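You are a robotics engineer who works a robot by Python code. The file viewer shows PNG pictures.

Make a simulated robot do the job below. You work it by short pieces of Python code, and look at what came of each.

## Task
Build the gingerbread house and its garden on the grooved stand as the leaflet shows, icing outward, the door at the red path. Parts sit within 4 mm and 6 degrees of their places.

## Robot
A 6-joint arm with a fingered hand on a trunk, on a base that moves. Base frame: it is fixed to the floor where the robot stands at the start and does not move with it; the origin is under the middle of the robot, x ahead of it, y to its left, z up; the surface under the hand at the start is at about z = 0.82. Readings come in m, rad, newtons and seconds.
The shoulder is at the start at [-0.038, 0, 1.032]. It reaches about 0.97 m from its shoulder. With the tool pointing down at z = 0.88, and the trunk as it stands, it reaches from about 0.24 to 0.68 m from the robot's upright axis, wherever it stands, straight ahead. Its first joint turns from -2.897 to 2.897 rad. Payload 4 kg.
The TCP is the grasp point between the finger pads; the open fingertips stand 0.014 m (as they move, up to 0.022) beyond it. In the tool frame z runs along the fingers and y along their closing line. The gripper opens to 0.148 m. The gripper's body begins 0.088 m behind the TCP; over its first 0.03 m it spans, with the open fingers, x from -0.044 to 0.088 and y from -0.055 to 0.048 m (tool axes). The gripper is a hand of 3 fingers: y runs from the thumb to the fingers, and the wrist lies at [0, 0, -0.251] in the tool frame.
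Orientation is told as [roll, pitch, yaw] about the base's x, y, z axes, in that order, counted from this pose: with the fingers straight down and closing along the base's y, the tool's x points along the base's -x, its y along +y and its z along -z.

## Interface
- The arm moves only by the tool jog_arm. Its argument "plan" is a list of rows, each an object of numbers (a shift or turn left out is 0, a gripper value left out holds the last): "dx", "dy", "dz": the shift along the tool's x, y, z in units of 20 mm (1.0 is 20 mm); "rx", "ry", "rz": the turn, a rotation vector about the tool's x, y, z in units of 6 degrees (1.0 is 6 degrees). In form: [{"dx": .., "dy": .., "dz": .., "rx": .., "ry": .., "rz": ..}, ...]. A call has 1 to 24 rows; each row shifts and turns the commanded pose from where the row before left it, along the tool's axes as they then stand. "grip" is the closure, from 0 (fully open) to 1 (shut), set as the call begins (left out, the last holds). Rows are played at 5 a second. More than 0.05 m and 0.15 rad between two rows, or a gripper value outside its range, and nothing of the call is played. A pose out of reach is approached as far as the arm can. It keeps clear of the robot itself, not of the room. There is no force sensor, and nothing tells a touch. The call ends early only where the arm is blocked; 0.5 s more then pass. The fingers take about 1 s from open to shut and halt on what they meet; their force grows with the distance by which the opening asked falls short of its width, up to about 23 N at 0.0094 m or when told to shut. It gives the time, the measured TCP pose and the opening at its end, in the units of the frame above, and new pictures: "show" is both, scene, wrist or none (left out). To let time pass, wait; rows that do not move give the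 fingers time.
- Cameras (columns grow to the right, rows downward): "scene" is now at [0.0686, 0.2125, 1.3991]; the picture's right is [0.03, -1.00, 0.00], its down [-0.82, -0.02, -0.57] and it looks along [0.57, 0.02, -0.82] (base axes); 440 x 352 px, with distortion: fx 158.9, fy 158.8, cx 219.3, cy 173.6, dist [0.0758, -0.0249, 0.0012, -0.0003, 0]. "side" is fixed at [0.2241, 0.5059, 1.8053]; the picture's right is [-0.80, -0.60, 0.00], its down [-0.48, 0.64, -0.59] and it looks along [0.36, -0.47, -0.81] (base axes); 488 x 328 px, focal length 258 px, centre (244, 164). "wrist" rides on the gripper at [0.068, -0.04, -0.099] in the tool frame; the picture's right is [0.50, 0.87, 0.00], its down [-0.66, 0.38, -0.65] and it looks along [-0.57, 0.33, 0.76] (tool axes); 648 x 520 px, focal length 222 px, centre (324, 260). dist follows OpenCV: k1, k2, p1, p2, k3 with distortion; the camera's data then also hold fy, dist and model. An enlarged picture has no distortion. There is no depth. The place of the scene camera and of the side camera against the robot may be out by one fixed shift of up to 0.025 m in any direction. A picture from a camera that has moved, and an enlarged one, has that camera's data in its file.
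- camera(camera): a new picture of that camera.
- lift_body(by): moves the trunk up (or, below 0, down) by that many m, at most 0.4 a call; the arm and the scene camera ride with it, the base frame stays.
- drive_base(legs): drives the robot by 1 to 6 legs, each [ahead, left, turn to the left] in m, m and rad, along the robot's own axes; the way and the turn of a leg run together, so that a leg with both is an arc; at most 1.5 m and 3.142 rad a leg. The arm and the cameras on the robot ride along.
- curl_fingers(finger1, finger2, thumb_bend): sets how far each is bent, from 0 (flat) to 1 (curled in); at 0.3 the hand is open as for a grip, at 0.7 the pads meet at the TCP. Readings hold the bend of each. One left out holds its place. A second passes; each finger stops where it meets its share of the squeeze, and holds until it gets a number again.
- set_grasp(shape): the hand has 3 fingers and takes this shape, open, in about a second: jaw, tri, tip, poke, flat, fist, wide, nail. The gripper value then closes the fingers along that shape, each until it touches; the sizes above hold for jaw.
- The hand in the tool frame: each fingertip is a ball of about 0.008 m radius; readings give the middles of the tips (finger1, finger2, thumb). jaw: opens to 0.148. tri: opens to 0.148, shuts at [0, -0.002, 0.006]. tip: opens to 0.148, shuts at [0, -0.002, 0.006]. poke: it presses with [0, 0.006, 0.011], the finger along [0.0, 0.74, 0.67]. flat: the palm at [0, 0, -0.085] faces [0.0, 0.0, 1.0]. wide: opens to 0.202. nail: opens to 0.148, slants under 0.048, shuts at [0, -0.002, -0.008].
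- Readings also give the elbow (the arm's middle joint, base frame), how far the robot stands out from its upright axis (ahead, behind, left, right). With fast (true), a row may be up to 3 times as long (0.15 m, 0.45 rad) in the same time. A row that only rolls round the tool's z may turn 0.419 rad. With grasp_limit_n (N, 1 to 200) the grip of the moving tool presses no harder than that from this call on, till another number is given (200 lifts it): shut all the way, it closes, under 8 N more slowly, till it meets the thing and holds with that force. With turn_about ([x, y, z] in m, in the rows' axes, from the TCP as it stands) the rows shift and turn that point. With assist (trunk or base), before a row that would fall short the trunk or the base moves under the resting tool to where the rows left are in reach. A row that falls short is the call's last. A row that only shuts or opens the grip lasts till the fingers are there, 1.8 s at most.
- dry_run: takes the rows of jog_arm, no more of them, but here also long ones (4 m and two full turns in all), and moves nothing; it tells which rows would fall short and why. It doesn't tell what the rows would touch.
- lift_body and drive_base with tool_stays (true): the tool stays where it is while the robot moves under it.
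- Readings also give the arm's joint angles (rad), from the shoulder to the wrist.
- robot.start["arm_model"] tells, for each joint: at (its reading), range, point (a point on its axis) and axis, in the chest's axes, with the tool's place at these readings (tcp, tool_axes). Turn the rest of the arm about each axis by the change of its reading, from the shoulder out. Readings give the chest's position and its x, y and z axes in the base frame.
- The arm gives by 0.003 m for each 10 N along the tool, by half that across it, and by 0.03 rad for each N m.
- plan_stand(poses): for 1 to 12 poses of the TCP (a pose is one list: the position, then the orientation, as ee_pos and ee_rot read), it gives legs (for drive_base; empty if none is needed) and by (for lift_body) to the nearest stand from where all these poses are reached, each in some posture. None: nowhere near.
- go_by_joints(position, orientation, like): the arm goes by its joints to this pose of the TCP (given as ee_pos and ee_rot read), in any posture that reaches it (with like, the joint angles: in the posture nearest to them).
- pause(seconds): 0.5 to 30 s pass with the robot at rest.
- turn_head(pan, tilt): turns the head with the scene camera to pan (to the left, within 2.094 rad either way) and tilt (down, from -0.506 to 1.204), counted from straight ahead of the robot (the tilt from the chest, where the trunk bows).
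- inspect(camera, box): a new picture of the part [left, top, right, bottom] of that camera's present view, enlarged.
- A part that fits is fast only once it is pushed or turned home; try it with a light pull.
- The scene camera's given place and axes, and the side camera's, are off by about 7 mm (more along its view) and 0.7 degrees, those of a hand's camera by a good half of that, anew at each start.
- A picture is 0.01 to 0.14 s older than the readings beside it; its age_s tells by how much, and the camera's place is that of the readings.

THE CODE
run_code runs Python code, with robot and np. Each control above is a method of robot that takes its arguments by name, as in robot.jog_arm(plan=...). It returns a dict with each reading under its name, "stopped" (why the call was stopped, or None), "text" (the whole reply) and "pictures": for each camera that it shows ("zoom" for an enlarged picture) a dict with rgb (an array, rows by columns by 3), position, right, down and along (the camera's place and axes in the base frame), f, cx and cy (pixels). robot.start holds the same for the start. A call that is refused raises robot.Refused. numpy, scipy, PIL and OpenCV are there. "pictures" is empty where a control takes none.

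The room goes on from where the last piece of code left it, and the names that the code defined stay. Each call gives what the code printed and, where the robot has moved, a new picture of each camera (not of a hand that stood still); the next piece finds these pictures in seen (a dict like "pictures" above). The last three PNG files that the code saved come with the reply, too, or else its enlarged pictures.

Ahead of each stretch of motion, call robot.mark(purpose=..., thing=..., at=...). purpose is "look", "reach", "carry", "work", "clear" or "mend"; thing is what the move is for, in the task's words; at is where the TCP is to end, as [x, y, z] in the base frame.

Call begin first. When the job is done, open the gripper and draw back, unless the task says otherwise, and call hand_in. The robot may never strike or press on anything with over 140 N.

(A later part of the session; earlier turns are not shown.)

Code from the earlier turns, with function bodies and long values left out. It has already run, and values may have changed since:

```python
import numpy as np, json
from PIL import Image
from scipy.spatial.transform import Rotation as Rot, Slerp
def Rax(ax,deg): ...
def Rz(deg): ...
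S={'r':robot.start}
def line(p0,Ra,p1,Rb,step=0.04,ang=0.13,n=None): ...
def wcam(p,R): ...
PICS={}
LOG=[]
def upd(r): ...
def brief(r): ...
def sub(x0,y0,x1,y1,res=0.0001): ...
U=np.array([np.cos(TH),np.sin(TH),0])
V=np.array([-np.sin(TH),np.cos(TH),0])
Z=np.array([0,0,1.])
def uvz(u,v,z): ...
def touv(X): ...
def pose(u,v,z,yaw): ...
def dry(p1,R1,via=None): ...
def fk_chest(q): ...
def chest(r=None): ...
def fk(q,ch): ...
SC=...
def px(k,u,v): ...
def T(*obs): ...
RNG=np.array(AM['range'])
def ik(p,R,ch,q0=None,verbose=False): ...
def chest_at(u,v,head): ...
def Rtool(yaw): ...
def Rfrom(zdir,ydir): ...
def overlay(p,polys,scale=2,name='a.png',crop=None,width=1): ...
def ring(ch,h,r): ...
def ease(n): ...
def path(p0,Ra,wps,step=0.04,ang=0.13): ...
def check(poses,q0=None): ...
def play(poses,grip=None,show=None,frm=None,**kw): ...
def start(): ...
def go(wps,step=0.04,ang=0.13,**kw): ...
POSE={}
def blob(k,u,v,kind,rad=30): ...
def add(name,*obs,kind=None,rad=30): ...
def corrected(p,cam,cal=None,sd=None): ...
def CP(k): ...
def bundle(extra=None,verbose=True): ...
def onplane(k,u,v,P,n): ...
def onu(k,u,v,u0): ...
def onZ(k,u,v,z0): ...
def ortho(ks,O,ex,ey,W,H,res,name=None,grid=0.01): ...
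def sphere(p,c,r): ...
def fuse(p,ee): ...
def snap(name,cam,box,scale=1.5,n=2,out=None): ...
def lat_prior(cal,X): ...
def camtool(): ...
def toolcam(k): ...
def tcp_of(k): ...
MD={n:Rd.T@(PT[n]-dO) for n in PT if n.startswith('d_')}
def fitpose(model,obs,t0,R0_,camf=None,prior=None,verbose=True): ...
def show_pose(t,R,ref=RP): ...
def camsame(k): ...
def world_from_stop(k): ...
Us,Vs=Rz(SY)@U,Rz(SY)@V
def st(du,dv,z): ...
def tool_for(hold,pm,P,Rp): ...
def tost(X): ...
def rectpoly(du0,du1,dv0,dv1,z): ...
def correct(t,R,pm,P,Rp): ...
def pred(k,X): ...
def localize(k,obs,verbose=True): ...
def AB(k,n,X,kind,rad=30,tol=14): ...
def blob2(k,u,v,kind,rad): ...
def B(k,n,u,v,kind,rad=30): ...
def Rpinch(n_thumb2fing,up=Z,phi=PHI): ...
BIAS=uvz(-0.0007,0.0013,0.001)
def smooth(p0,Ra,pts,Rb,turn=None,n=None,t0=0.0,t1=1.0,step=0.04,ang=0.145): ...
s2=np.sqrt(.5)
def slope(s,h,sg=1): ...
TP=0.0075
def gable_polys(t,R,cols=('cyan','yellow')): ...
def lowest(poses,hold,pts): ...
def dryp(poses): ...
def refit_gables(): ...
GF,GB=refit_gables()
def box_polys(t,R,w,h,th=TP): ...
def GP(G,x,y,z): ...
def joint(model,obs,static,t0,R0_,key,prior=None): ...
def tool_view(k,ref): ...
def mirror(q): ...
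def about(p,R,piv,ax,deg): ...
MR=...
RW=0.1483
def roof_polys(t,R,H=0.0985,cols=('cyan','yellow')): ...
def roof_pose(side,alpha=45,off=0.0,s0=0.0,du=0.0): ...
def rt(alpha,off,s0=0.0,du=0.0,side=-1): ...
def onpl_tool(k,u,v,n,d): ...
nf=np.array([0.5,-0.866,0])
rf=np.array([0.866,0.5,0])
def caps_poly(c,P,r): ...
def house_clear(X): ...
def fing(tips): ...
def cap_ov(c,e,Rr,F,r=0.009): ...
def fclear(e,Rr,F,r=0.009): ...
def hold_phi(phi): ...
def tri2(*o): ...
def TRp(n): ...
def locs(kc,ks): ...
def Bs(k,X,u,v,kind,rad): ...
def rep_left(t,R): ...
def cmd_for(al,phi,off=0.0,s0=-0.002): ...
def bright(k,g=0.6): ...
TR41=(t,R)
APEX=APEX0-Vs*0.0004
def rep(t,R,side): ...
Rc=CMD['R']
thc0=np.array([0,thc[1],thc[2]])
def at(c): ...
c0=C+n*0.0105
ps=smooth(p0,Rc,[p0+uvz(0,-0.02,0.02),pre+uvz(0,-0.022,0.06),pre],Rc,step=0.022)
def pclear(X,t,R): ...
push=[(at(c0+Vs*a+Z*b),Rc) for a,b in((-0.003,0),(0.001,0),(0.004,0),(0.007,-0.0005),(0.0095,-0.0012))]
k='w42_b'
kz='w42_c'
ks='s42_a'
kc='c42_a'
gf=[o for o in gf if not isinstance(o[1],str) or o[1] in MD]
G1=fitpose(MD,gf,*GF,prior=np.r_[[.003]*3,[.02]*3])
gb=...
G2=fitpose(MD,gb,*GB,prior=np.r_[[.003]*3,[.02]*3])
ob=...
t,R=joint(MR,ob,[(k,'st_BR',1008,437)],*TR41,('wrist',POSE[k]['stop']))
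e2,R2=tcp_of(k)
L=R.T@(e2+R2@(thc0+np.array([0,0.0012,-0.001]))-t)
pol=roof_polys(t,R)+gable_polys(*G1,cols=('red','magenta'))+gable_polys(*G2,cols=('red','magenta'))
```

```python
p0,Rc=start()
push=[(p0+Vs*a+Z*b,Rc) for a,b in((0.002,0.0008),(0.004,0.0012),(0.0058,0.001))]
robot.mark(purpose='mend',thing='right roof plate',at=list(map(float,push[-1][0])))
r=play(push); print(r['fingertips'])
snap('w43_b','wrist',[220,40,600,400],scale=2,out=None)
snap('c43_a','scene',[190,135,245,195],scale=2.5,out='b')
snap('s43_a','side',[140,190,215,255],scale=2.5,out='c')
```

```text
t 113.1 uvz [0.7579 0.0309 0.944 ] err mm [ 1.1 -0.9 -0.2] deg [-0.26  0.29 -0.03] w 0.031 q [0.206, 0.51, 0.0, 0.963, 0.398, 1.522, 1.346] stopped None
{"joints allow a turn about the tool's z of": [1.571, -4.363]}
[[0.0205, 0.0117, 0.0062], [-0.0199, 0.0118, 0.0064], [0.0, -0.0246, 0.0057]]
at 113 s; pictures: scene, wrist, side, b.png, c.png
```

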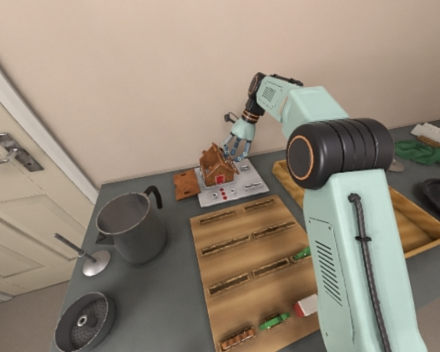

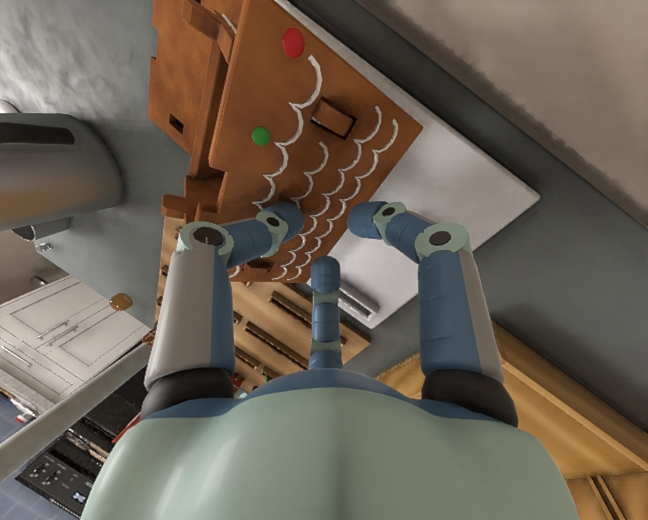

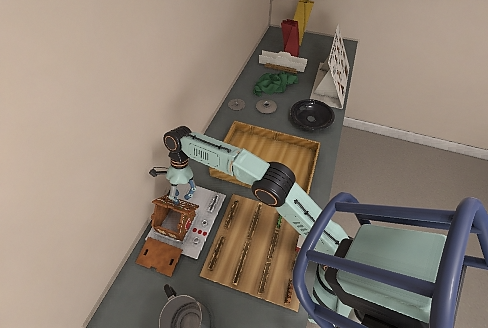

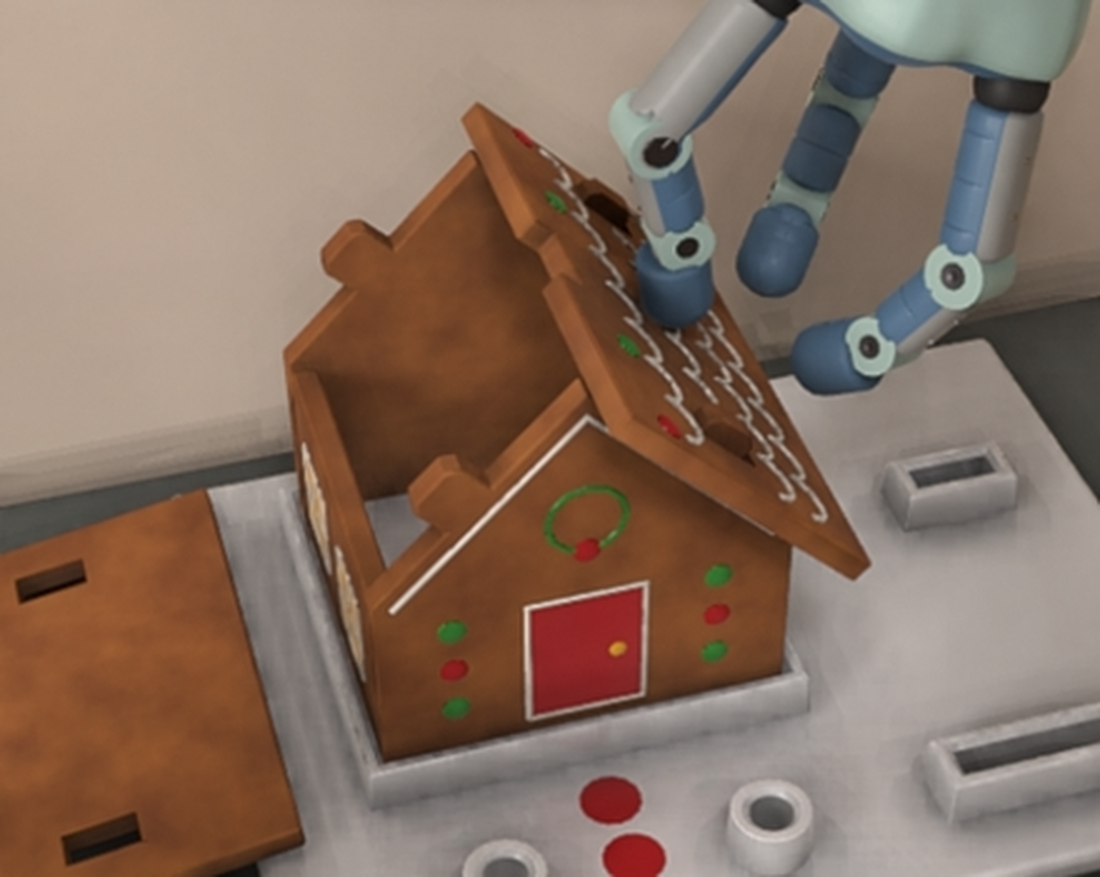

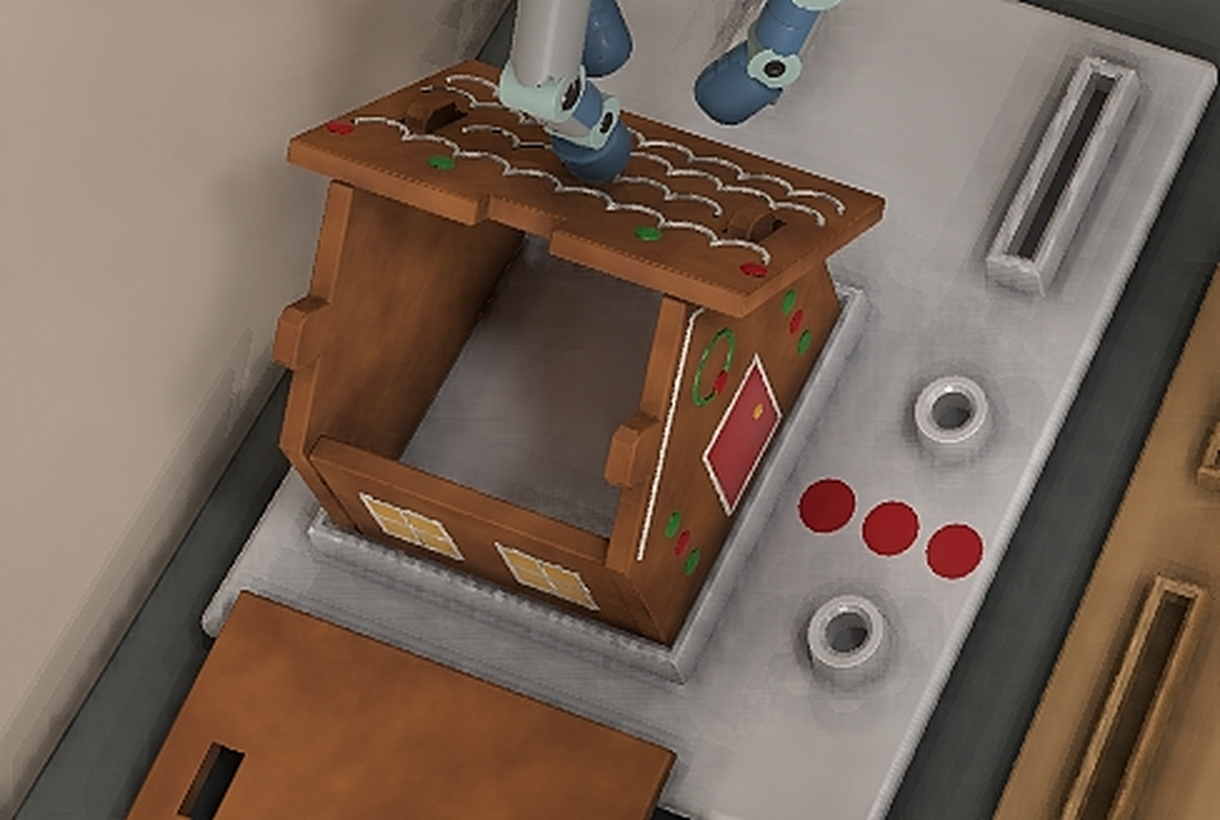

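```python
snap('c43_b','scene',[160,155,220,215],scale=2.2,out='a')
snap('s43_b','side',[128,228,198,288],scale=2.2,out='b')
snap('s43_c','side',[195,105,335,215],scale=2.4,out='c')
```

```text
at 113 s; pictures: a.png, b.png, c.png
```

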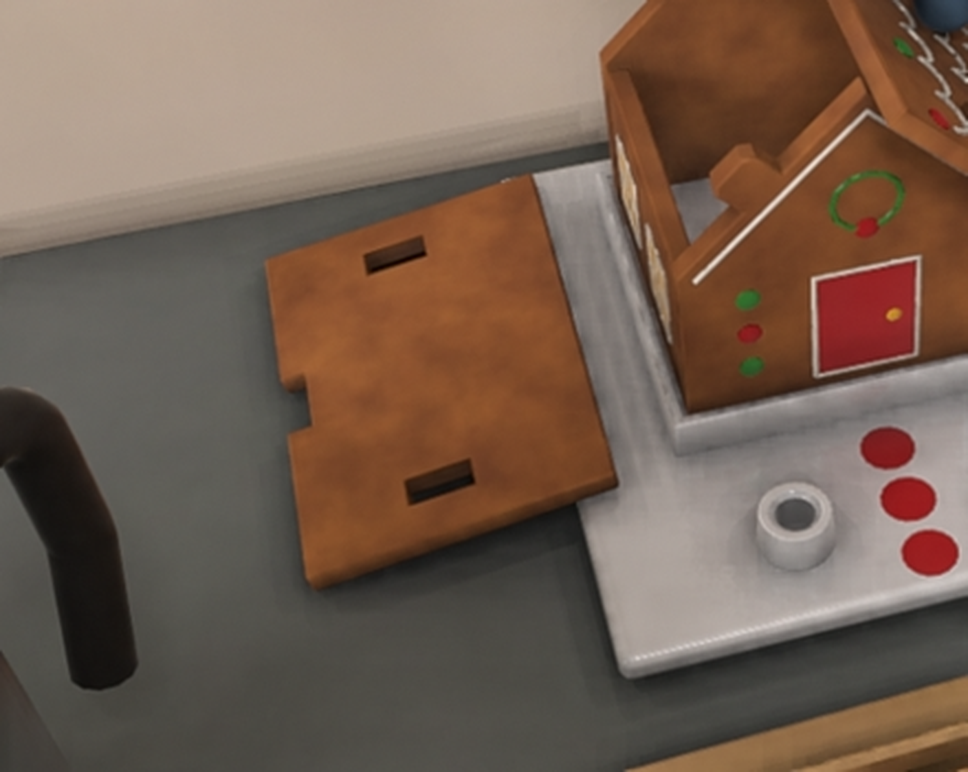

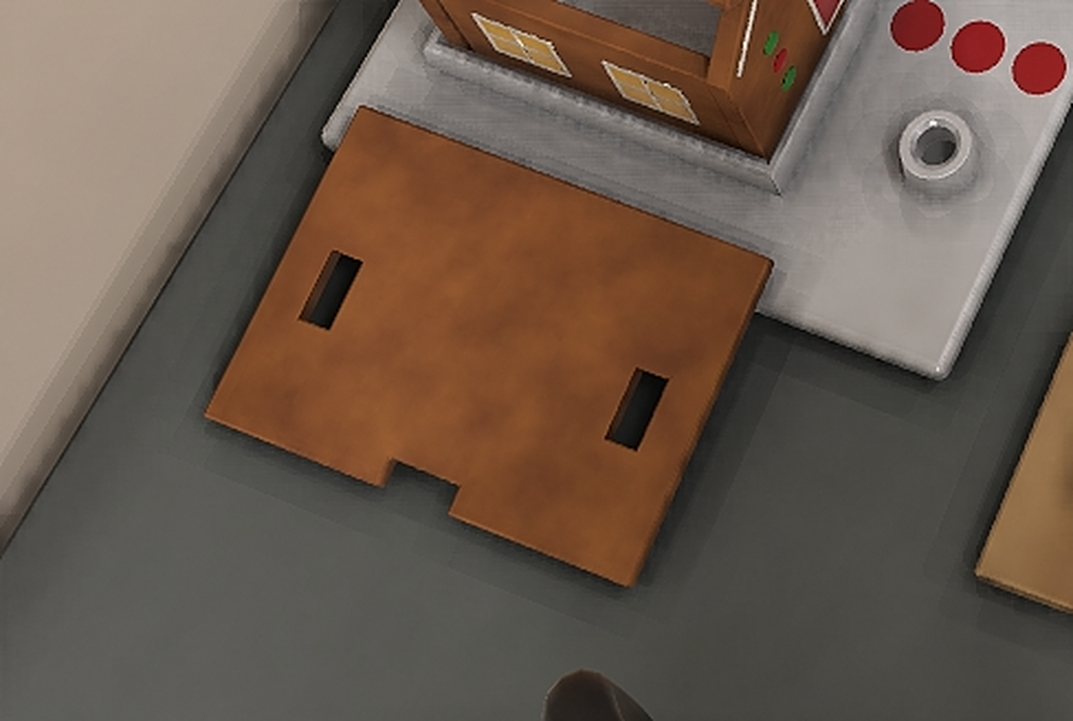

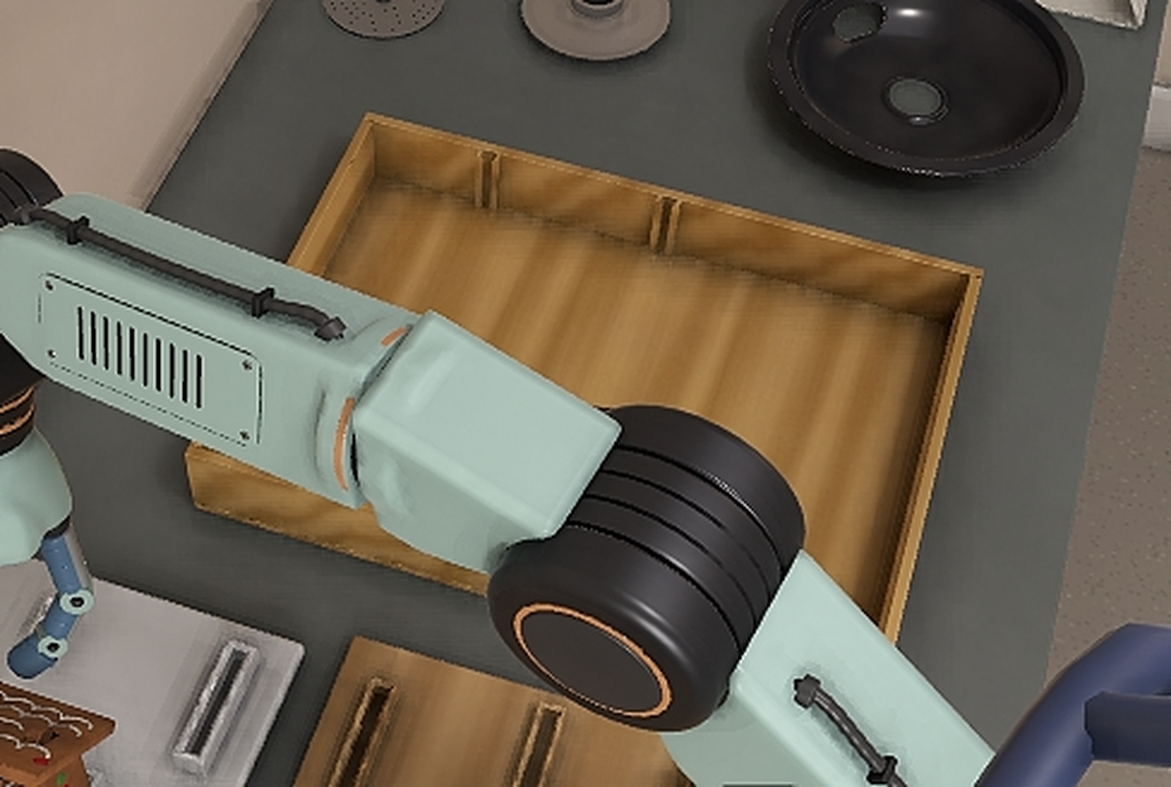

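```python
locs('c43_a','s43_a'); kc='c43_b'; ks='s43_b'; kw='w41_b'; H_=0.0985
# plate axes now: x=-Us (x>0 toward the robot), y up (iced face down), z toward +v
R0_=np.c_[-Us,Z,Vs]; print(np.linalg.det(R0_))
ob=[(kc,(-RW/2,TP,0),265,261),(kc,(RW/2,TP,0),306,576),(kc,(RW/2,TP,-H_),617,478),(kc,(-RW/2,TP,-H_),531,174),(kc,(-0.0128,TP,0),282,379),(kc,(0.0128,TP,0),287,435),(kc,(0.0128,TP,-0.008),311,428),(kc,(0.0604,TP,-0.0347),409,505),(kc,(0.0488,TP,-0.0565),471,459),(kc,(-0.0604,TP,-0.0347),364,254),(kc,(-0.0488,TP,-0.0565),427,255),
 (ks,(-RW/2,TP,0),205,410),(ks,(RW/2,TP,0),628,583),(ks,(RW/2,TP,-H_),771,259),(ks,(-RW/2,TP,-H_),360,104),(ks,(-0.0128,TP,0),380,484),(ks,(0.0128,TP,0),449,512),(ks,(-0.0128,TP,-0.008),394,458),(ks,(0.0604,TP,-0.0347),637,451),(ks,(0.0488,TP,-0.0565),638,367),(ks,(-0.0604,TP,-0.0347),299,319),(ks,(-0.0488,TP,-0.0565),363,259),
 (kw,(RW/2,TP,0),116,313),(kw,(RW/2,TP,-H_),263,435),(kw,(-0.0128,TP,0),167,120),(kw,(0.0128,TP,0),151,184),(kw,(-0.0604,TP,-0.0347),272,29),(kw,(-0.0488,TP,-0.0565),303,96),(kw,(0.0604,TP,-0.0347),175,327),(kw,(0.0488,TP,-0.0565),215,335)]
TF=fitpose(MR,ob,uvz(0.76,0.29,0.82),R0_); show_pose(*TF,R0_)
for x in((-RW/2,0,0),(RW/2,0,0),(-RW/2,0,-H_),(RW/2,0,-H_)): print(x,touv(TF[0]+TF[1]@np.array(x)))
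X,e=tri2((kc,628,680),(ks,941,381)); print('stand corner bottom',touv(X),e)
print('wall foot',onZ(kc,5,256,0.819),onZ(kc,600,143,0.819),onZ(ks,3,552,0.819),onZ(ks,335,3,0.819))
k='s43_c'
print('tray bottom corner',onZ(k,194,506,0.819))
for z in(0.86,0.87,0.88): print(z,[onZ(k,*p,z) for p in((186,453),(368,113),(985,271))])
print([ (n,POSE[n]['cam']) for n in PICS if n[0]=='c'][:40])
```

```text
c43_a shift [-0.3 -0.1 -0.2  0.1  0.3 -0.4] res [0.72 0.32 0.48]
s43_a shift [ 0.1 -0.  -0.2  0.1  0.1 -0.1] res [0.16 0.24 0.16 0.4  0.32 0.64]
0.9999999999999999
res [0.9, 0.8, 2.9, 0.9, 0.7, 0.5, 0.8, 1.2, 0.6, 0.3, 0.6, 1.3, 0.6, 0.7, 0.9, 1.7, 0.4, 2.3, 1.4, 0.2, 1.1, 1.0, 1.3, 2.6, 1.1, 0.3, 1.3, 1.4, 2.7, 1.7]
sd [0.26 0.17 0.43 0.44 0.31 0.14]
uvz [0.7641 0.2841 0.8136] rot about u,v,z [-9.23  0.57  0.04]
(-0.07415, 0, 0) [0.8382 0.2829 0.8131]
(0.07415, 0, 0) [0.69   0.2853 0.8142]
(-0.07415, 0, -0.0985) [0.8367 0.1857 0.8289]
(0.07415, 0, -0.0985) [0.6885 0.1881 0.83  ]
stand corner bottom [0.6287 0.2002 0.8137] [0.0005 0.0005]
wall foot [0.8701 0.3734 0.819 ] [0.8658 0.1557 0.819 ] [0.8739 0.3387 0.819 ] [0.8716 0.1545 0.819 ]
tray bottom corner [ 0.7276 -0.1629  0.819 ]
0.86 [array([ 0.7335, -0.1745,  0.86  ]), array([ 0.7281, -0.4964,  0.86  ]), array([ 0.279 , -0.4898,  0.86  ])]
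0.87 [array([ 0.7297, -0.1684,  0.87  ]), array([ 0.7244, -0.4868,  0.87  ]), array([ 0.28  , -0.4803,  0.87  ])]
0.88 [array([ 0.7259, -0.1622,  0.88  ]), array([ 0.7206, -0.4773,  0.88  ]), array([ 0.281 , -0.4708,  0.88  ])]
[('c1_a', 'scene'), ('c1_b', 'scene'), ('c1_c', 'scene'), ('c2_a', 'scene'), ('c3_a', 'scene'), ('c4_a', 'scene'), ('c5_a', 'scene'), ('c6_a', 'scene'), ('c7_a', 'scene'), ('c8_a', 'scene'), ('c9_a', 'scene'), ('c10_a', 'scene'), ('c11_a', 'scene'), ('c12_a', 'scene'), ('c14_a', 'scene'), ('c16_a', 'scene'), ('c16_b', 'scene'), ('c17_a', 'scene'), ('c18_a', 'scene'), ('c19_a', 'scene'), ('c22_a', 'scene'), ('c24_a', 'scene'), ('c25_a', 'scene'), ('c26_a', 'scene'), ('c27_a', 'scene'), ('c29_a', 'scene'), ('c34_a', 'scene'), ('c37_a', 'scene'), ('c38_a', 'scene'), ('c39_a', 'scene'), ('c39_b', 'scene'), ('c40_a', 'scene'), ('c40_b', 'scene'), ('c41_a', 'scene'), ('c41_b', 'scene'), ('c42_a', 'scene'), ('c42_b', 'scene'), ('c43_a', 'scene'), ('c43_b', 'scene')]
at 113 s; pictures: none, as the robot has not moved
```

```python
print([(n,POSE[n]['cam'],POSE[n]['stop']) for n in PICS if POSE[n]['stop']<8])
print([(l.get('t'),l.get('gripper_width'),l.get('fingertips')) for l in LOG[:8]])
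print(robot.start['fingertips'],robot.start['ee_pos'],robot.start['ee_rot'])
P=robot.start['pictures']
Image.fromarray(P['wrist']['rgb']).resize((1296,1040),Image.LANCZOS).save('a.png')
Image.fromarray(P['scene']['rgb']).resize((1320,1056),Image.LANCZOS).save('b.png')
Image.fromarray(P['side']['rgb']).resize((1464,984),Image.LANCZOS).save('c.png')
```

```text
[('w0_a', 'wrist', 0), ('w0_b', 'wrist', 0), ('w0_c', 'wrist', 0), ('s_a', 'side', -1), ('s_b', 'side', -1), ('s_c', 'side', -1), ('s_d', 'side', -1), ('s_e', 'side', -1), ('s_f', 'side', -1), ('c1_a', 'scene', -2), ('c1_b', 'scene', -2), ('c1_c', 'scene', -2), ('z4', 'side', -1), ('z5', 'scene', 0), ('c2_a', 'scene', -3), ('w1_a', 'wrist', 6), ('w1_b', 'wrist', 6), ('c3_a', 'scene', 6), ('w1_c', 'wrist', 6), ('w1_f', 'wrist', 6), ('w2_a', 'wrist', 7), ('w2_b', 'wrist', 7), ('c4_a', 'scene', 7)]
[(4.6, 0.1479, [[0.071, 0.041, 0.0058], [-0.071, 0.0406, 0.0062], [0.0003, -0.0818, 0.0063]]), (6.3, 0.1479, [[0.071, 0.041, 0.0058], [-0.071, 0.0406, 0.0062], [0.0003, -0.0818, 0.0063]]), (7.8, 0.1479, [[0.071, 0.041, 0.0058], [-0.071, 0.0406, 0.0062], [0.0003, -0.0818, 0.0063]]), (9.5, 0.1479, [[0.071, 0.041, 0.0058], [-0.071, 0.0406, 0.0062], [0.0003, -0.0818, 0.0063]]), (10.6, 0.1479, [[0.071, 0.041, 0.0058], [-0.071, 0.0406, 0.0062], [0.0003, -0.0818, 0.0063]]), (13.7, 0.0596, [[0.0319, 0.0188, 0.0048], [-0.032, 0.0189, 0.0058], [-0.0002, -0.0363, 0.0063]]), (15.1, 0.0596, [[0.0319, 0.0188, 0.0048], [-0.032, 0.0189, 0.0058], [-0.0002, -0.0363, 0.0063]]), (17.2, 0.0084, [[0.0122, 0.0075, 0.0055], [-0.007, 0.0048, 0.0067], [0.0005, -0.0158, 0.0065]])]
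[[0.071, 0.041, 0.0058], [-0.071, 0.0406, 0.0062], [0.0003, -0.0818, 0.0063]] [0.3781, -0.1159, 1.0698] [0.0, 0.001, 0.001]
at 113 s; pictures: a.png, b.png, c.png
```

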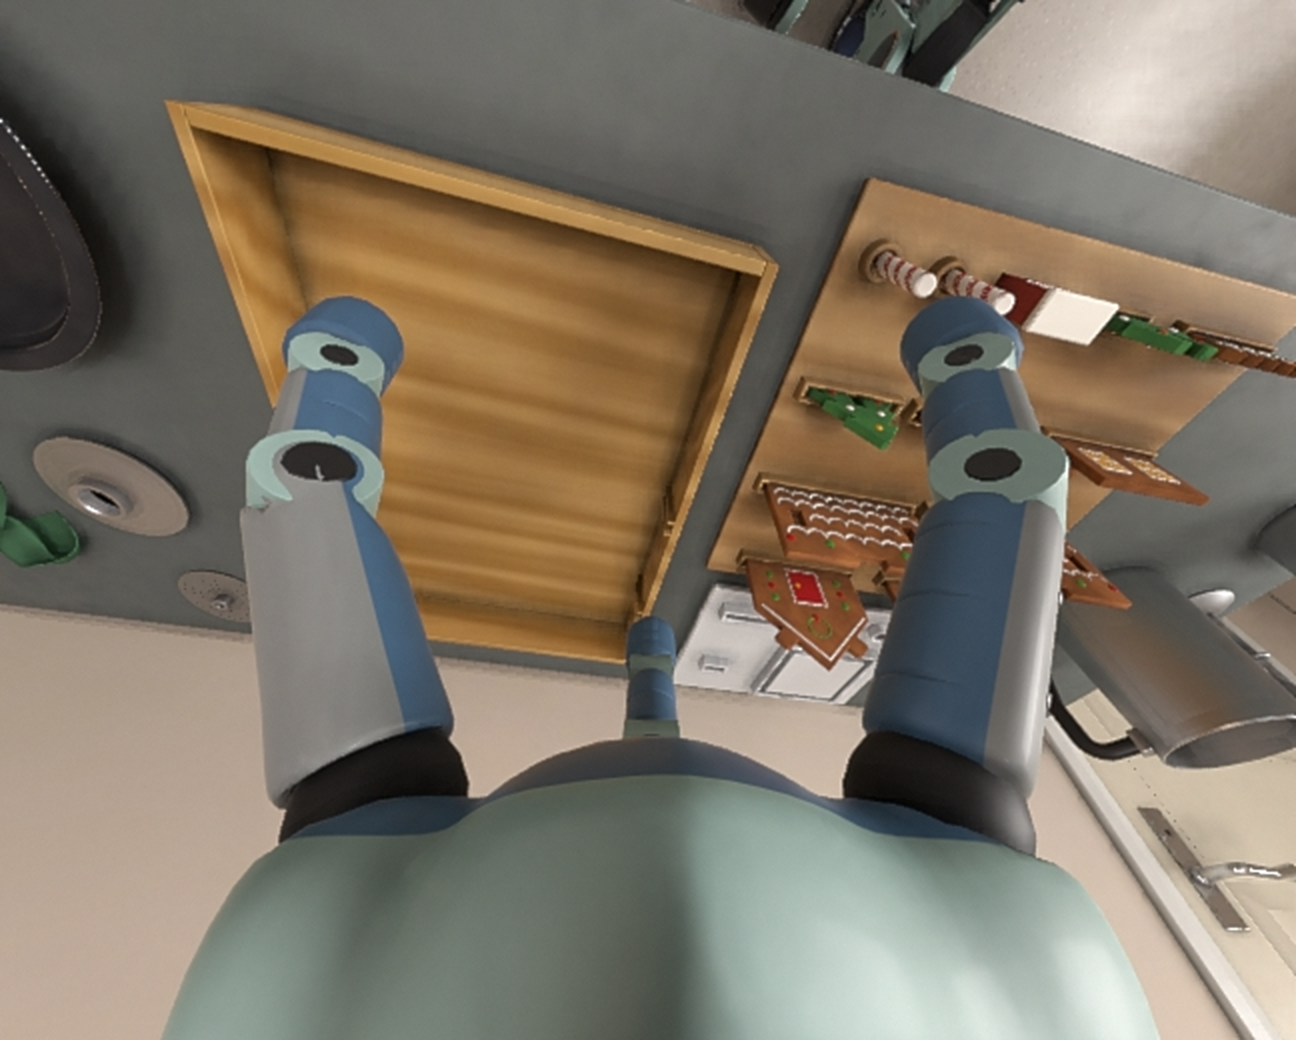

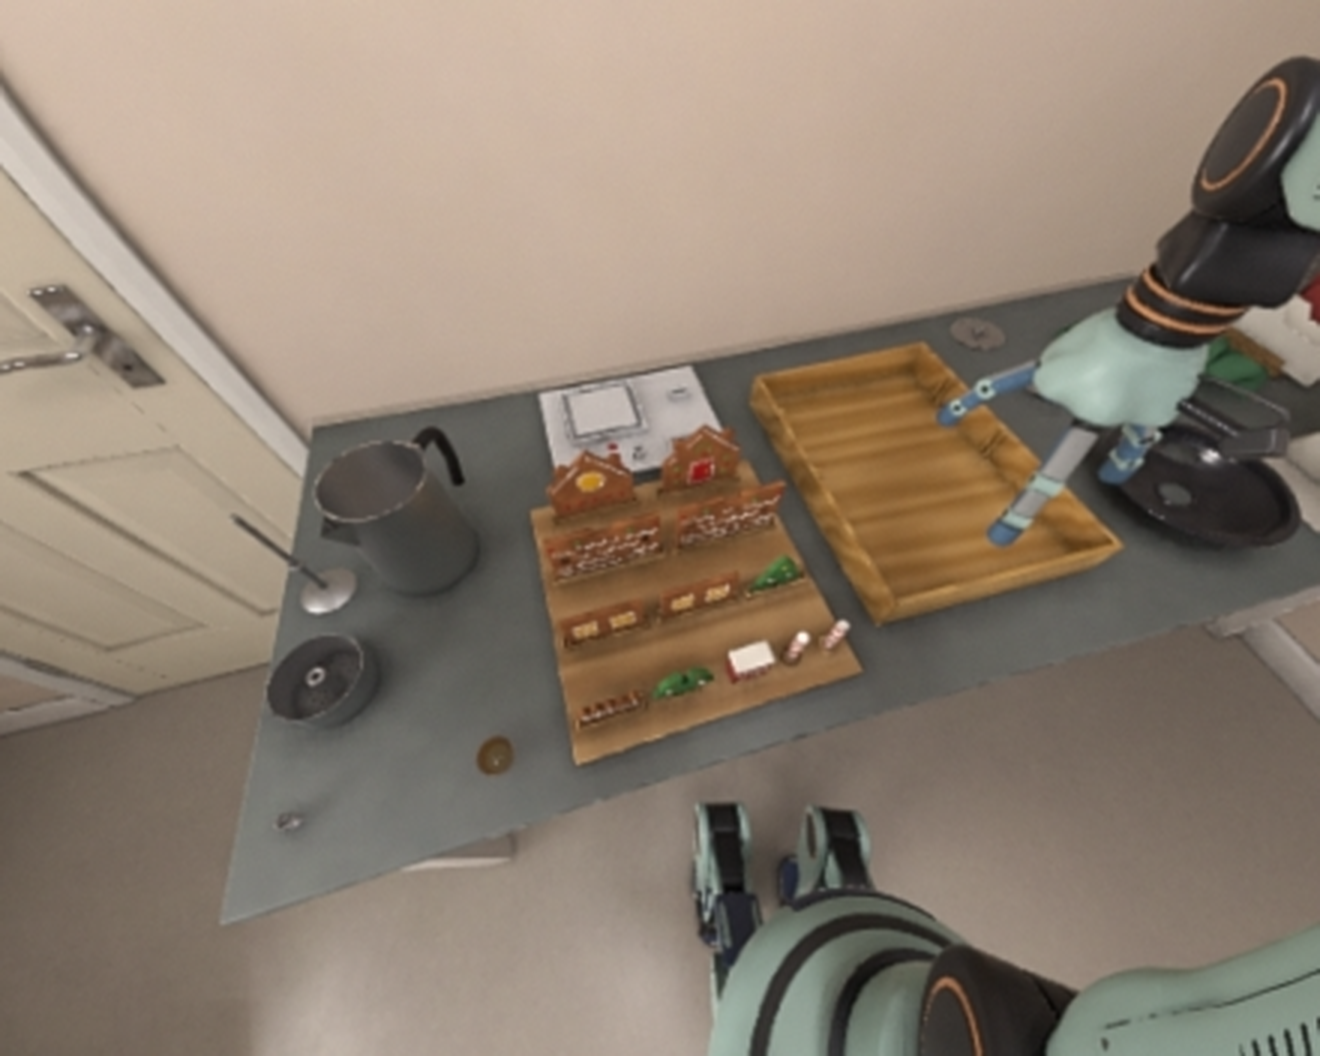

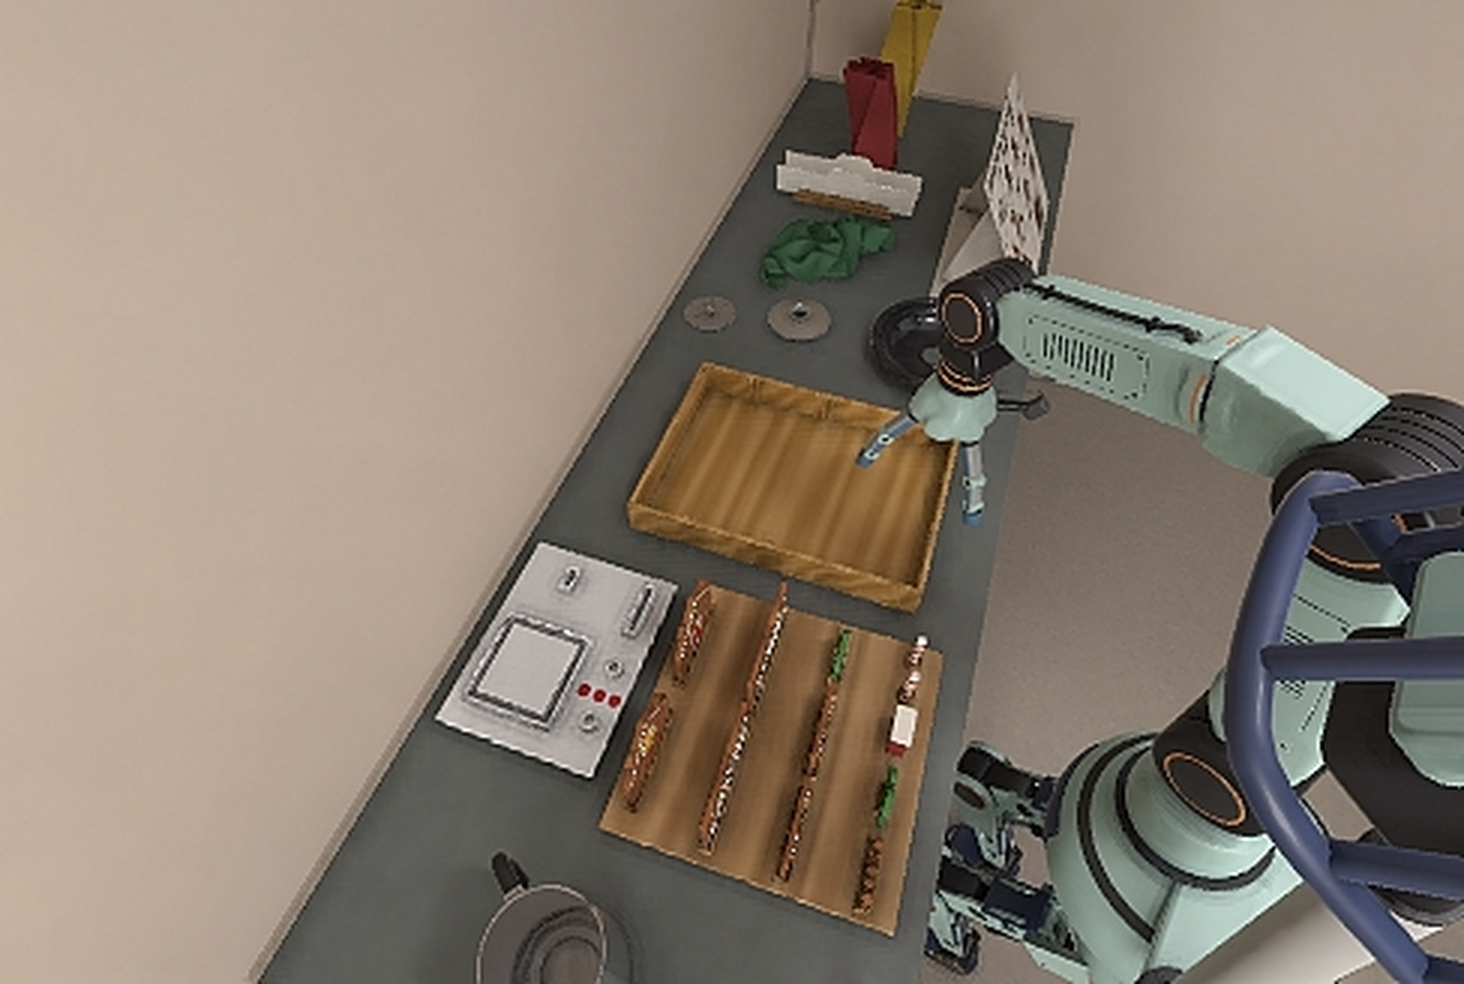

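```python
P=robot.start['pictures']
for n,cam,sc,stp in(('W0','wrist',2,0),('C0','scene',3,0),('S0','side',3,-1)):
    PICS[n]=P[cam]; SC[n]=sc; POSE[n]=dict(cam=cam,stop=stp)
for nm,k,pts in(('open','W0',dict(th_dist=(338,355),th_kn=(318,462),th_c=(344,354),f_dist=(962,355),f_kn=(992,464),f_c=(961,354))),('0.79','w41_b',dict(th_dist=(253,525),th_kn=(68,568),th_c=(291,522),f_dist=(585,496),f_kn=(735,571),f_c=(520,518))),('0.6','w34_b',dict(th_dist=(219,466),th_kn=(18,530),th_c=(264,455),f_dist=(720,433),f_kn=(881,532),f_c=(640,453)))):
    o={}
    for n,p in pts.items():
        w={'dist':0.008,'kn':0.0092,'c':0.0}[n.split('_')[1]]
        if n[0]=='t': X=onpl_tool(k,*p,[1,0,0],w); o[n]=(round(-X[1],4),round(X[2],4))
        else: X=onpl_tool(k,*p,nf,w); o[n]=(round(X@rf,4),round(X[2],4))
    print(nm,o)
for n,o in(('far left',[('C0',756,378),('S0',628,503)]),('near left',[('C0',886,607),('S0',921,598)]),('far right',[('C0',922,344),('S0',706,364)])):
    X,e=tri2(*o); print(n,touv(X),e)
for n,o in(('near left',[('W0',778,264),('S0',921,598)]),('near left bottom',[('C0',878,624),('S0',914,611)]),('near right',[('W0',166,100),('s43_c',985,271)]),('pitcher handle top',[('C0',432,432),('S0',500,858)]),('pitcher rim',[('C0',372,478),('S0',541,945)])):
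    X,e=tri2(*o); print(n,touv(X),e)
```

```text
open {'th_dist': (0.0794, -0.0098), 'th_kn': (0.0671, -0.0415), 'th_c': (0.0838, 0.0035), 'f_dist': (0.0781, -0.0086), 'f_kn': (0.0663, -0.0418), 'f_c': (0.0831, 0.0038)}
0.79 {'th_dist': (0.0346, -0.0073), 'th_kn': (0.0541, -0.0353), 'th_c': (0.0269, 0.0118), 'f_dist': (0.0395, -0.002), 'f_kn': (0.0521, -0.0347), 'f_c': (0.0265, 0.0136)}
0.6 {'th_dist': (0.0459, -0.0084), 'th_kn': (0.0611, -0.0384), 'th_c': (0.0406, 0.0133), 'f_dist': (0.0516, -0.0035), 'f_kn': (0.0594, -0.0377), 'f_c': (0.04, 0.0145)}
far left [ 0.7317 -0.1706  0.8697] [0.0022 0.0022]
near left [ 0.2884 -0.1501  0.8751] [0.0019 0.0019]
far right [ 0.7185 -0.4771  0.8779] [0.001 0.001]
near left [ 0.2866 -0.1587  0.8643] [0.0007 0.0007]
near left bottom [ 0.2883 -0.1647  0.812 ] [0.0012 0.0012]
near right [ 0.2804 -0.4784  0.8725] [0.0004 0.0004]
pitcher handle top [0.6409 0.3345 0.9695] [0.0026 0.0026]
pitcher rim [0.5611 0.3913 0.9911] [0.0043 0.0043]
at 113 s; pictures: none, as the robot has not moved
```

```python
print(RNG.round(2).tolist())
ks='s43_b'
print('rim outer top',onZ(ks,425,47,0.841),onZ(ks,777,181,0.841))
for n,o in(('handle top',[('c43_b',14,412),('s43_b',581,695)]),):
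    X,e=tri2(*o); print(n,touv(X),e)
print('handle low end',[onZ('c43_b',103,672,z) for z in(0.85,0.87,0.89)])
tF,RF=TF
def edge_tool(t,R,side,zc=0.011,n_c=0.0005,rf=0.0717,tilt=0.0):
    """hand on the underside (side=+1) or the iced side (-1); thumb in the notch; tip centres n_c above that face"""
    zt=-side*R[:,1]; yt=-R[:,2]; Rt=Rfrom(zt,yt)
    face=TP if side>0 else 0.0
    X=t+R@np.array([0,face+side*n_c,-(0.0985+0.0085)+rf/2])
    return X-zt*zc,Rt
pE,RE=edge_tool(tF,RF,1); print(touv(pE),touv(RE[:,2]),check([(pE,RE)]))
def rest_pose(th,u0,s_rim=0.038,z=0.872):
    Q=Rz(th); R=Q@np.c_[-U,Z,V]; vrim=-0.168+(0.73-u0)*0.0226
    return uvz(u0,vrim,z)+R[:,2]*s_rim,R
for th in(15,20,25):
    tT,RT=rest_pose(th,0.675)
    pe,Re=edge_tool(tT,RT,1)
    for phi in(6,12):
        Rg=Rpinch(-Z,RT[:,2],phi); pg=tT+RT@np.array([0,TP/2,-0.018])-Rg@np.array([0,0.002,0.0135])
        c1=check([(pe,Re)]); c2=check(line(pe,Re,pg,Rg,n=10),c1['qend'])
        print(th,phi,touv(pe),touv(pg),c1['qend'],c2)
tS,RS_=roof_pose(1,45); Bc=APEX+(Vs-Z)*s2*-0.0075
def shifted(over,al=28.2,off=0.0):
    a=np.radians(al); da=Vs*np.cos(a)-Z*np.sin(a); na=Vs*np.sin(a)+Z*np.cos(a)
    return Bc-da*over+na*(TP+off),np.c_[-Us,-na,-da]
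tX,RX=shifted(0.028)
Rx=Rpinch(-RX[:,1],RX[:,2],4); px_=tX+RX@np.array([0,TP/2,-0.018])-Rx@np.array([0,0.002,0.0135])
print(touv(px_),touv(Rx[:,2]),touv(Rx[:,1]))
Rm=Rpinch(Vs,Z,4); pm_=uvz(0.68,-0.05,1.05)
c3=check(line(pg,Rg,pm_,Rm,n=10)+line(pm_,Rm,px_,Rx,n=10),c2['qend']); print(c3)
```

```text
[[-2.86, 2.86], [-1.47, 2.06], [0.0, 0.0], [0.03, 2.57], [-2.86, 2.86], [-2.01, 2.01], [-3.0, 3.0]]
rim outer top [0.8249 0.1639 0.841 ] [0.6968 0.1669 0.841 ]
handle top [0.6415 0.3329 0.9673] [0.0011 0.0011]
handle low end [array([0.651 , 0.3418, 0.85  ]), array([0.6352, 0.3376, 0.87  ]), array([0.6195, 0.3334, 0.89  ])]
[0.7632 0.2169 0.8438] [-0.0098 -0.1604 -0.987 ] {'err': 0.0, 'qmin': array([-0.34,  0.66,  0.  ,  0.95, -0.23,  1.38,  1.96]), 'qmax': array([-0.34,  0.66,  0.  ,  0.95, -0.23,  1.38,  1.96]), 'qend': array([-0.34,  0.66,  0.  ,  0.95, -0.23,  1.38,  1.96])}
15 6 [ 0.6836 -0.1988  0.891 ] [ 0.6664 -0.1347  0.8792] [0.49 0.46 0.   1.2  0.11 1.29 0.8 ] {'err': 0.1956, 'qmin': array([ 0.44, -0.01,  0.  ,  1.45,  0.29,  0.29, -0.62]), 'qmax': array([0.57, 0.33, 0.  , 2.37, 2.86, 1.02, 0.92]), 'qend': array([ 0.5 , -0.01,  0.  ,  2.29,  2.86,  0.36,  0.64])}
15 12 [ 0.6836 -0.1988  0.891 ] [ 0.6665 -0.1351  0.8805] [0.49 0.46 0.   1.2  0.11 1.29 0.8 ] {'err': 0.1821, 'qmin': array([ 0.43, -0.01,  0.  ,  1.43,  0.27,  0.06, -0.55]), 'qmax': array([0.56, 0.33, 0.  , 2.31, 2.86, 1.03, 0.98]), 'qend': array([ 0.45, -0.01,  0.  ,  2.17,  2.86,  0.06,  0.79])}
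20 6 [ 0.6863 -0.1979  0.891 ] [ 0.6636 -0.1355  0.8792] [0.48 0.46 0.   1.19 0.11 1.29 0.72] {'err': 0.0, 'qmin': array([-0.1 ,  0.44,  0.  ,  0.88, -1.77,  1.39, -0.43]), 'qmax': array([ 0.4 ,  0.71,  0.  ,  2.05, -0.07,  1.74,  0.6 ]), 'qend': array([-0.1 ,  0.44,  0.  ,  2.05, -1.77,  1.39, -0.43])}
20 12 [ 0.6863 -0.1979  0.891 ] [ 0.6638 -0.1359  0.8805] [0.48 0.46 0.   1.19 0.11 1.29 0.72] {'err': 0.1696, 'qmin': array([ 0.45, -0.01,  0.  ,  1.41,  0.29,  0.25, -0.41]), 'qmax': array([0.58, 0.35, 0.  , 2.34, 2.86, 1.06, 0.87]), 'qend': array([ 0.48, -0.01,  0.  ,  2.26,  2.86,  0.25,  0.68])}
25 6 [ 0.689  -0.1968  0.891 ] [ 0.661  -0.1367  0.8792] [0.48 0.47 0.   1.18 0.11 1.3  0.63] {'err': 0.0, 'qmin': array([-0.09,  0.4 ,  0.  ,  0.95, -1.88,  1.35, -0.38]), 'qmax': array([ 0.39,  0.66,  0.  ,  2.13, -0.08,  1.66,  0.52]), 'qend': array([-0.08,  0.4 ,  0.  ,  2.13, -1.88,  1.35, -0.38])}
25 12 [ 0.689  -0.1968  0.891 ] [ 0.6611 -0.137   0.8805] [0.48 0.47 0.   1.18 0.11 1.3  0.63] {'err': 0.1561, 'qmin': array([ 0.45, -0.  ,  0.  ,  1.39,  0.3 ,  0.38, -0.45]), 'qmax': array([0.6 , 0.36, 0.  , 2.37, 2.86, 1.08, 0.77]), 'qend': array([ 0.5 , -0.  ,  0.  ,  2.32,  2.86,  0.41,  0.59])}
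[0.7606 0.0736 0.9756] [ 0.0151  0.912  -0.4099] [0.0068 0.4099 0.9121]
{'err': 0.2381, 'qmin': array([-0.15, -0.01,  0.  ,  1.  ,  1.14, -1.59,  1.45]), 'qmax': array([0.36, 0.66, 0.  , 2.07, 2.86, 1.76, 4.29]), 'qend': array([0.36, 0.66, 0.  , 1.  , 1.14, 1.76, 4.29])}
at 113 s; pictures: none, as the robot has not moved
```

```python
nrm=Rax(RF[:,0],0)@RF[:,1]
RE=Rax(Us,2.0)@Rfrom(-RF[:,1],-RF[:,2]); print('tilt',np.degrees(np.arcsin(-RE[:,2]@Vs)))
# finger tip centres (y=0.0395,z=0.009 when open to 0.05) stand 1.5 mm off the eave face and on the stand
fc=tF+RF@np.array([0,TP/2,-0.0985-0.0015-0.009]); fc[2]=0.827+0.009
pE=fc-RE@np.array([0,0.0395,0.009]); print(touv(pE),'thumb centre',touv(pE+RE@np.array([0,-0.079,0.009])))
pre=pE-RE[:,2]*0.022+BIAS
p0,Rc=start(); a=p0+uvz(0,-0.012,0.02); b=p0+uvz(-0.005,-0.012,0.065)
ps=smooth(b,Rc,[b+uvz(-0.03,0.0,0.05),pre+uvz(-0.02,0.03,0.25),pre-RE[:,2]*0.08,pre],RE,t0=0.0,t1=0.7)
print(len(ps),check([(a,Rc),(b,Rc)]+ps))
tips=[np.array(x) for x in([0.068,0.04,0.009],[-0.068,0.04,0.009],[0,-0.079,0.009])]
def house_clear(X):
    d=np.atleast_2d(X)-APEX; a=np.abs(d@Us)-0.076; nl=d@((Vs+Z)*s2)-0.014; nr=d@((-Vs+Z)*s2)-0.014; side=np.abs(d@Vs)-np.where(d@Vs>0,0.06,0.076); top=d@Z-0.006
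    return np.max(np.c_[a,nl,nr,side,top],axis=1)
for p,Rr in [(b,Rc)]+ps: print(touv(p),(1000*(house_clear([p+Rr@x for x in tips])-0.01)).round(0))
print(dryp([(a,Rc),(b,Rc)]+ps))
```

```text
tilt 7.235649765183873
[0.7632 0.2174 0.84  ] thumb centre [0.7643 0.2947 0.8211]
10 {'err': 0.0, 'qmin': array([-0.35,  0.44,  0.  ,  0.59, -0.19,  1.41,  1.35]), 'qmax': array([0.23, 0.64, 0.  , 0.92, 0.41, 1.78, 1.95]), 'qend': array([-0.33,  0.64,  0.  ,  0.92, -0.19,  1.41,  1.95])}
[0.7518 0.0198 1.0092] [77. 76. 54.]
[0.7407 0.0408 1.0347] [83. 83. 72.]
[0.7379 0.0747 1.0475] [71. 71. 82.]
[0.7385 0.1109 1.0512] [ 63.  63. 107.]
[0.7413 0.1468 1.0459] [ 60.  60. 125.]
[0.7456 0.1792 1.03  ] [ 48.  49. 132.]
[0.7506 0.2039 1.0039] [ 49.  49. 127.]
[0.7553 0.2188 0.9711] [ 38.  38. 127.]
[0.7592 0.225  0.9354] [ 17.  17. 133.]
[0.7618 0.2252 0.8991] [ 15.  15. 133.]
[0.7627 0.2215 0.8628] [ 12.  12. 130.]
every row is in reach
at 113 s; pictures: scene, wrist, side
```

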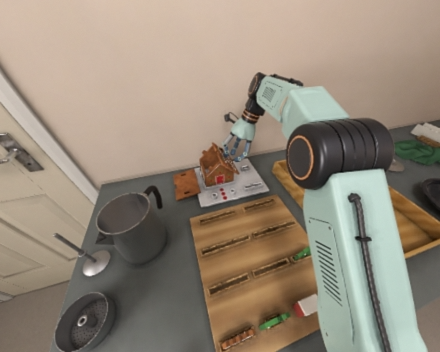

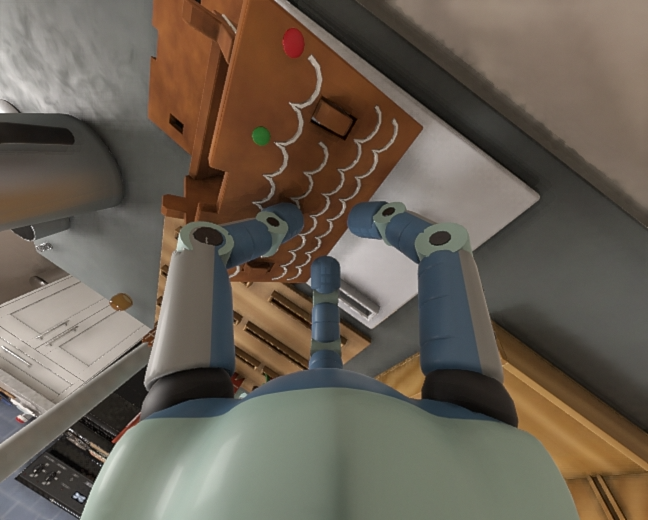

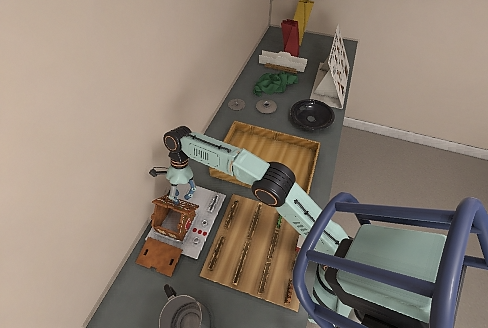

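```python
ps=smooth(b,Rc,[b+uvz(-0.025,0.01,0.03),pre+uvz(-0.015,0.035,0.22),pre-RE[:,2]*0.08,pre],RE,t0=0.0,t1=0.7)
print(min((house_clear([p+Rr@x for x in tips])-0.01).min() for p,Rr in ps))
robot.mark(purpose='mend',thing='left roof plate',at=list(map(float,pre)))
play([(a,Rc),(b,Rc)])
r=play(ps+[(pre,RE)][:0],grip=0.05); print(r['fingertips'])
snap('w44_a','wrist',[60,0,620,440],scale=2,out='a')
snap('c44_a','scene',[165,150,225,210],scale=2.5,out='b')
snap('s44_a','side',[128,215,198,285],scale=2.5,out='c')
```

```text
0.01162602312252622
t 114.0 uvz [0.7536 0.0184 1.0098] err mm [ 1.7 -1.3  0.6] deg [-0.26  0.17 -0.04] w 0.0314 q [0.236, 0.525, 0.0, 0.749, 0.405, 1.716, 1.396] stopped None
{"joints allow a turn about the tool's z of": [1.571, -4.363]}
t 116.3 uvz [0.7626 0.2192 0.8616] err mm [-0.1 -2.3 -1.2] deg [-0.15  0.39  0.04] w 0.1396 q [-0.328, 0.646, 0.0, 0.918, -0.19, 1.421, 1.937] stopped None
{"joints allow a turn about the tool's z of": [1.047, -4.887]}
[[0.0678, 0.0394, 0.0061], [-0.0684, 0.0393, 0.006], [0.0001, -0.0773, 0.0057]]
at 116 s; pictures: scene, wrist, side, a.png, b.png, c.png
```

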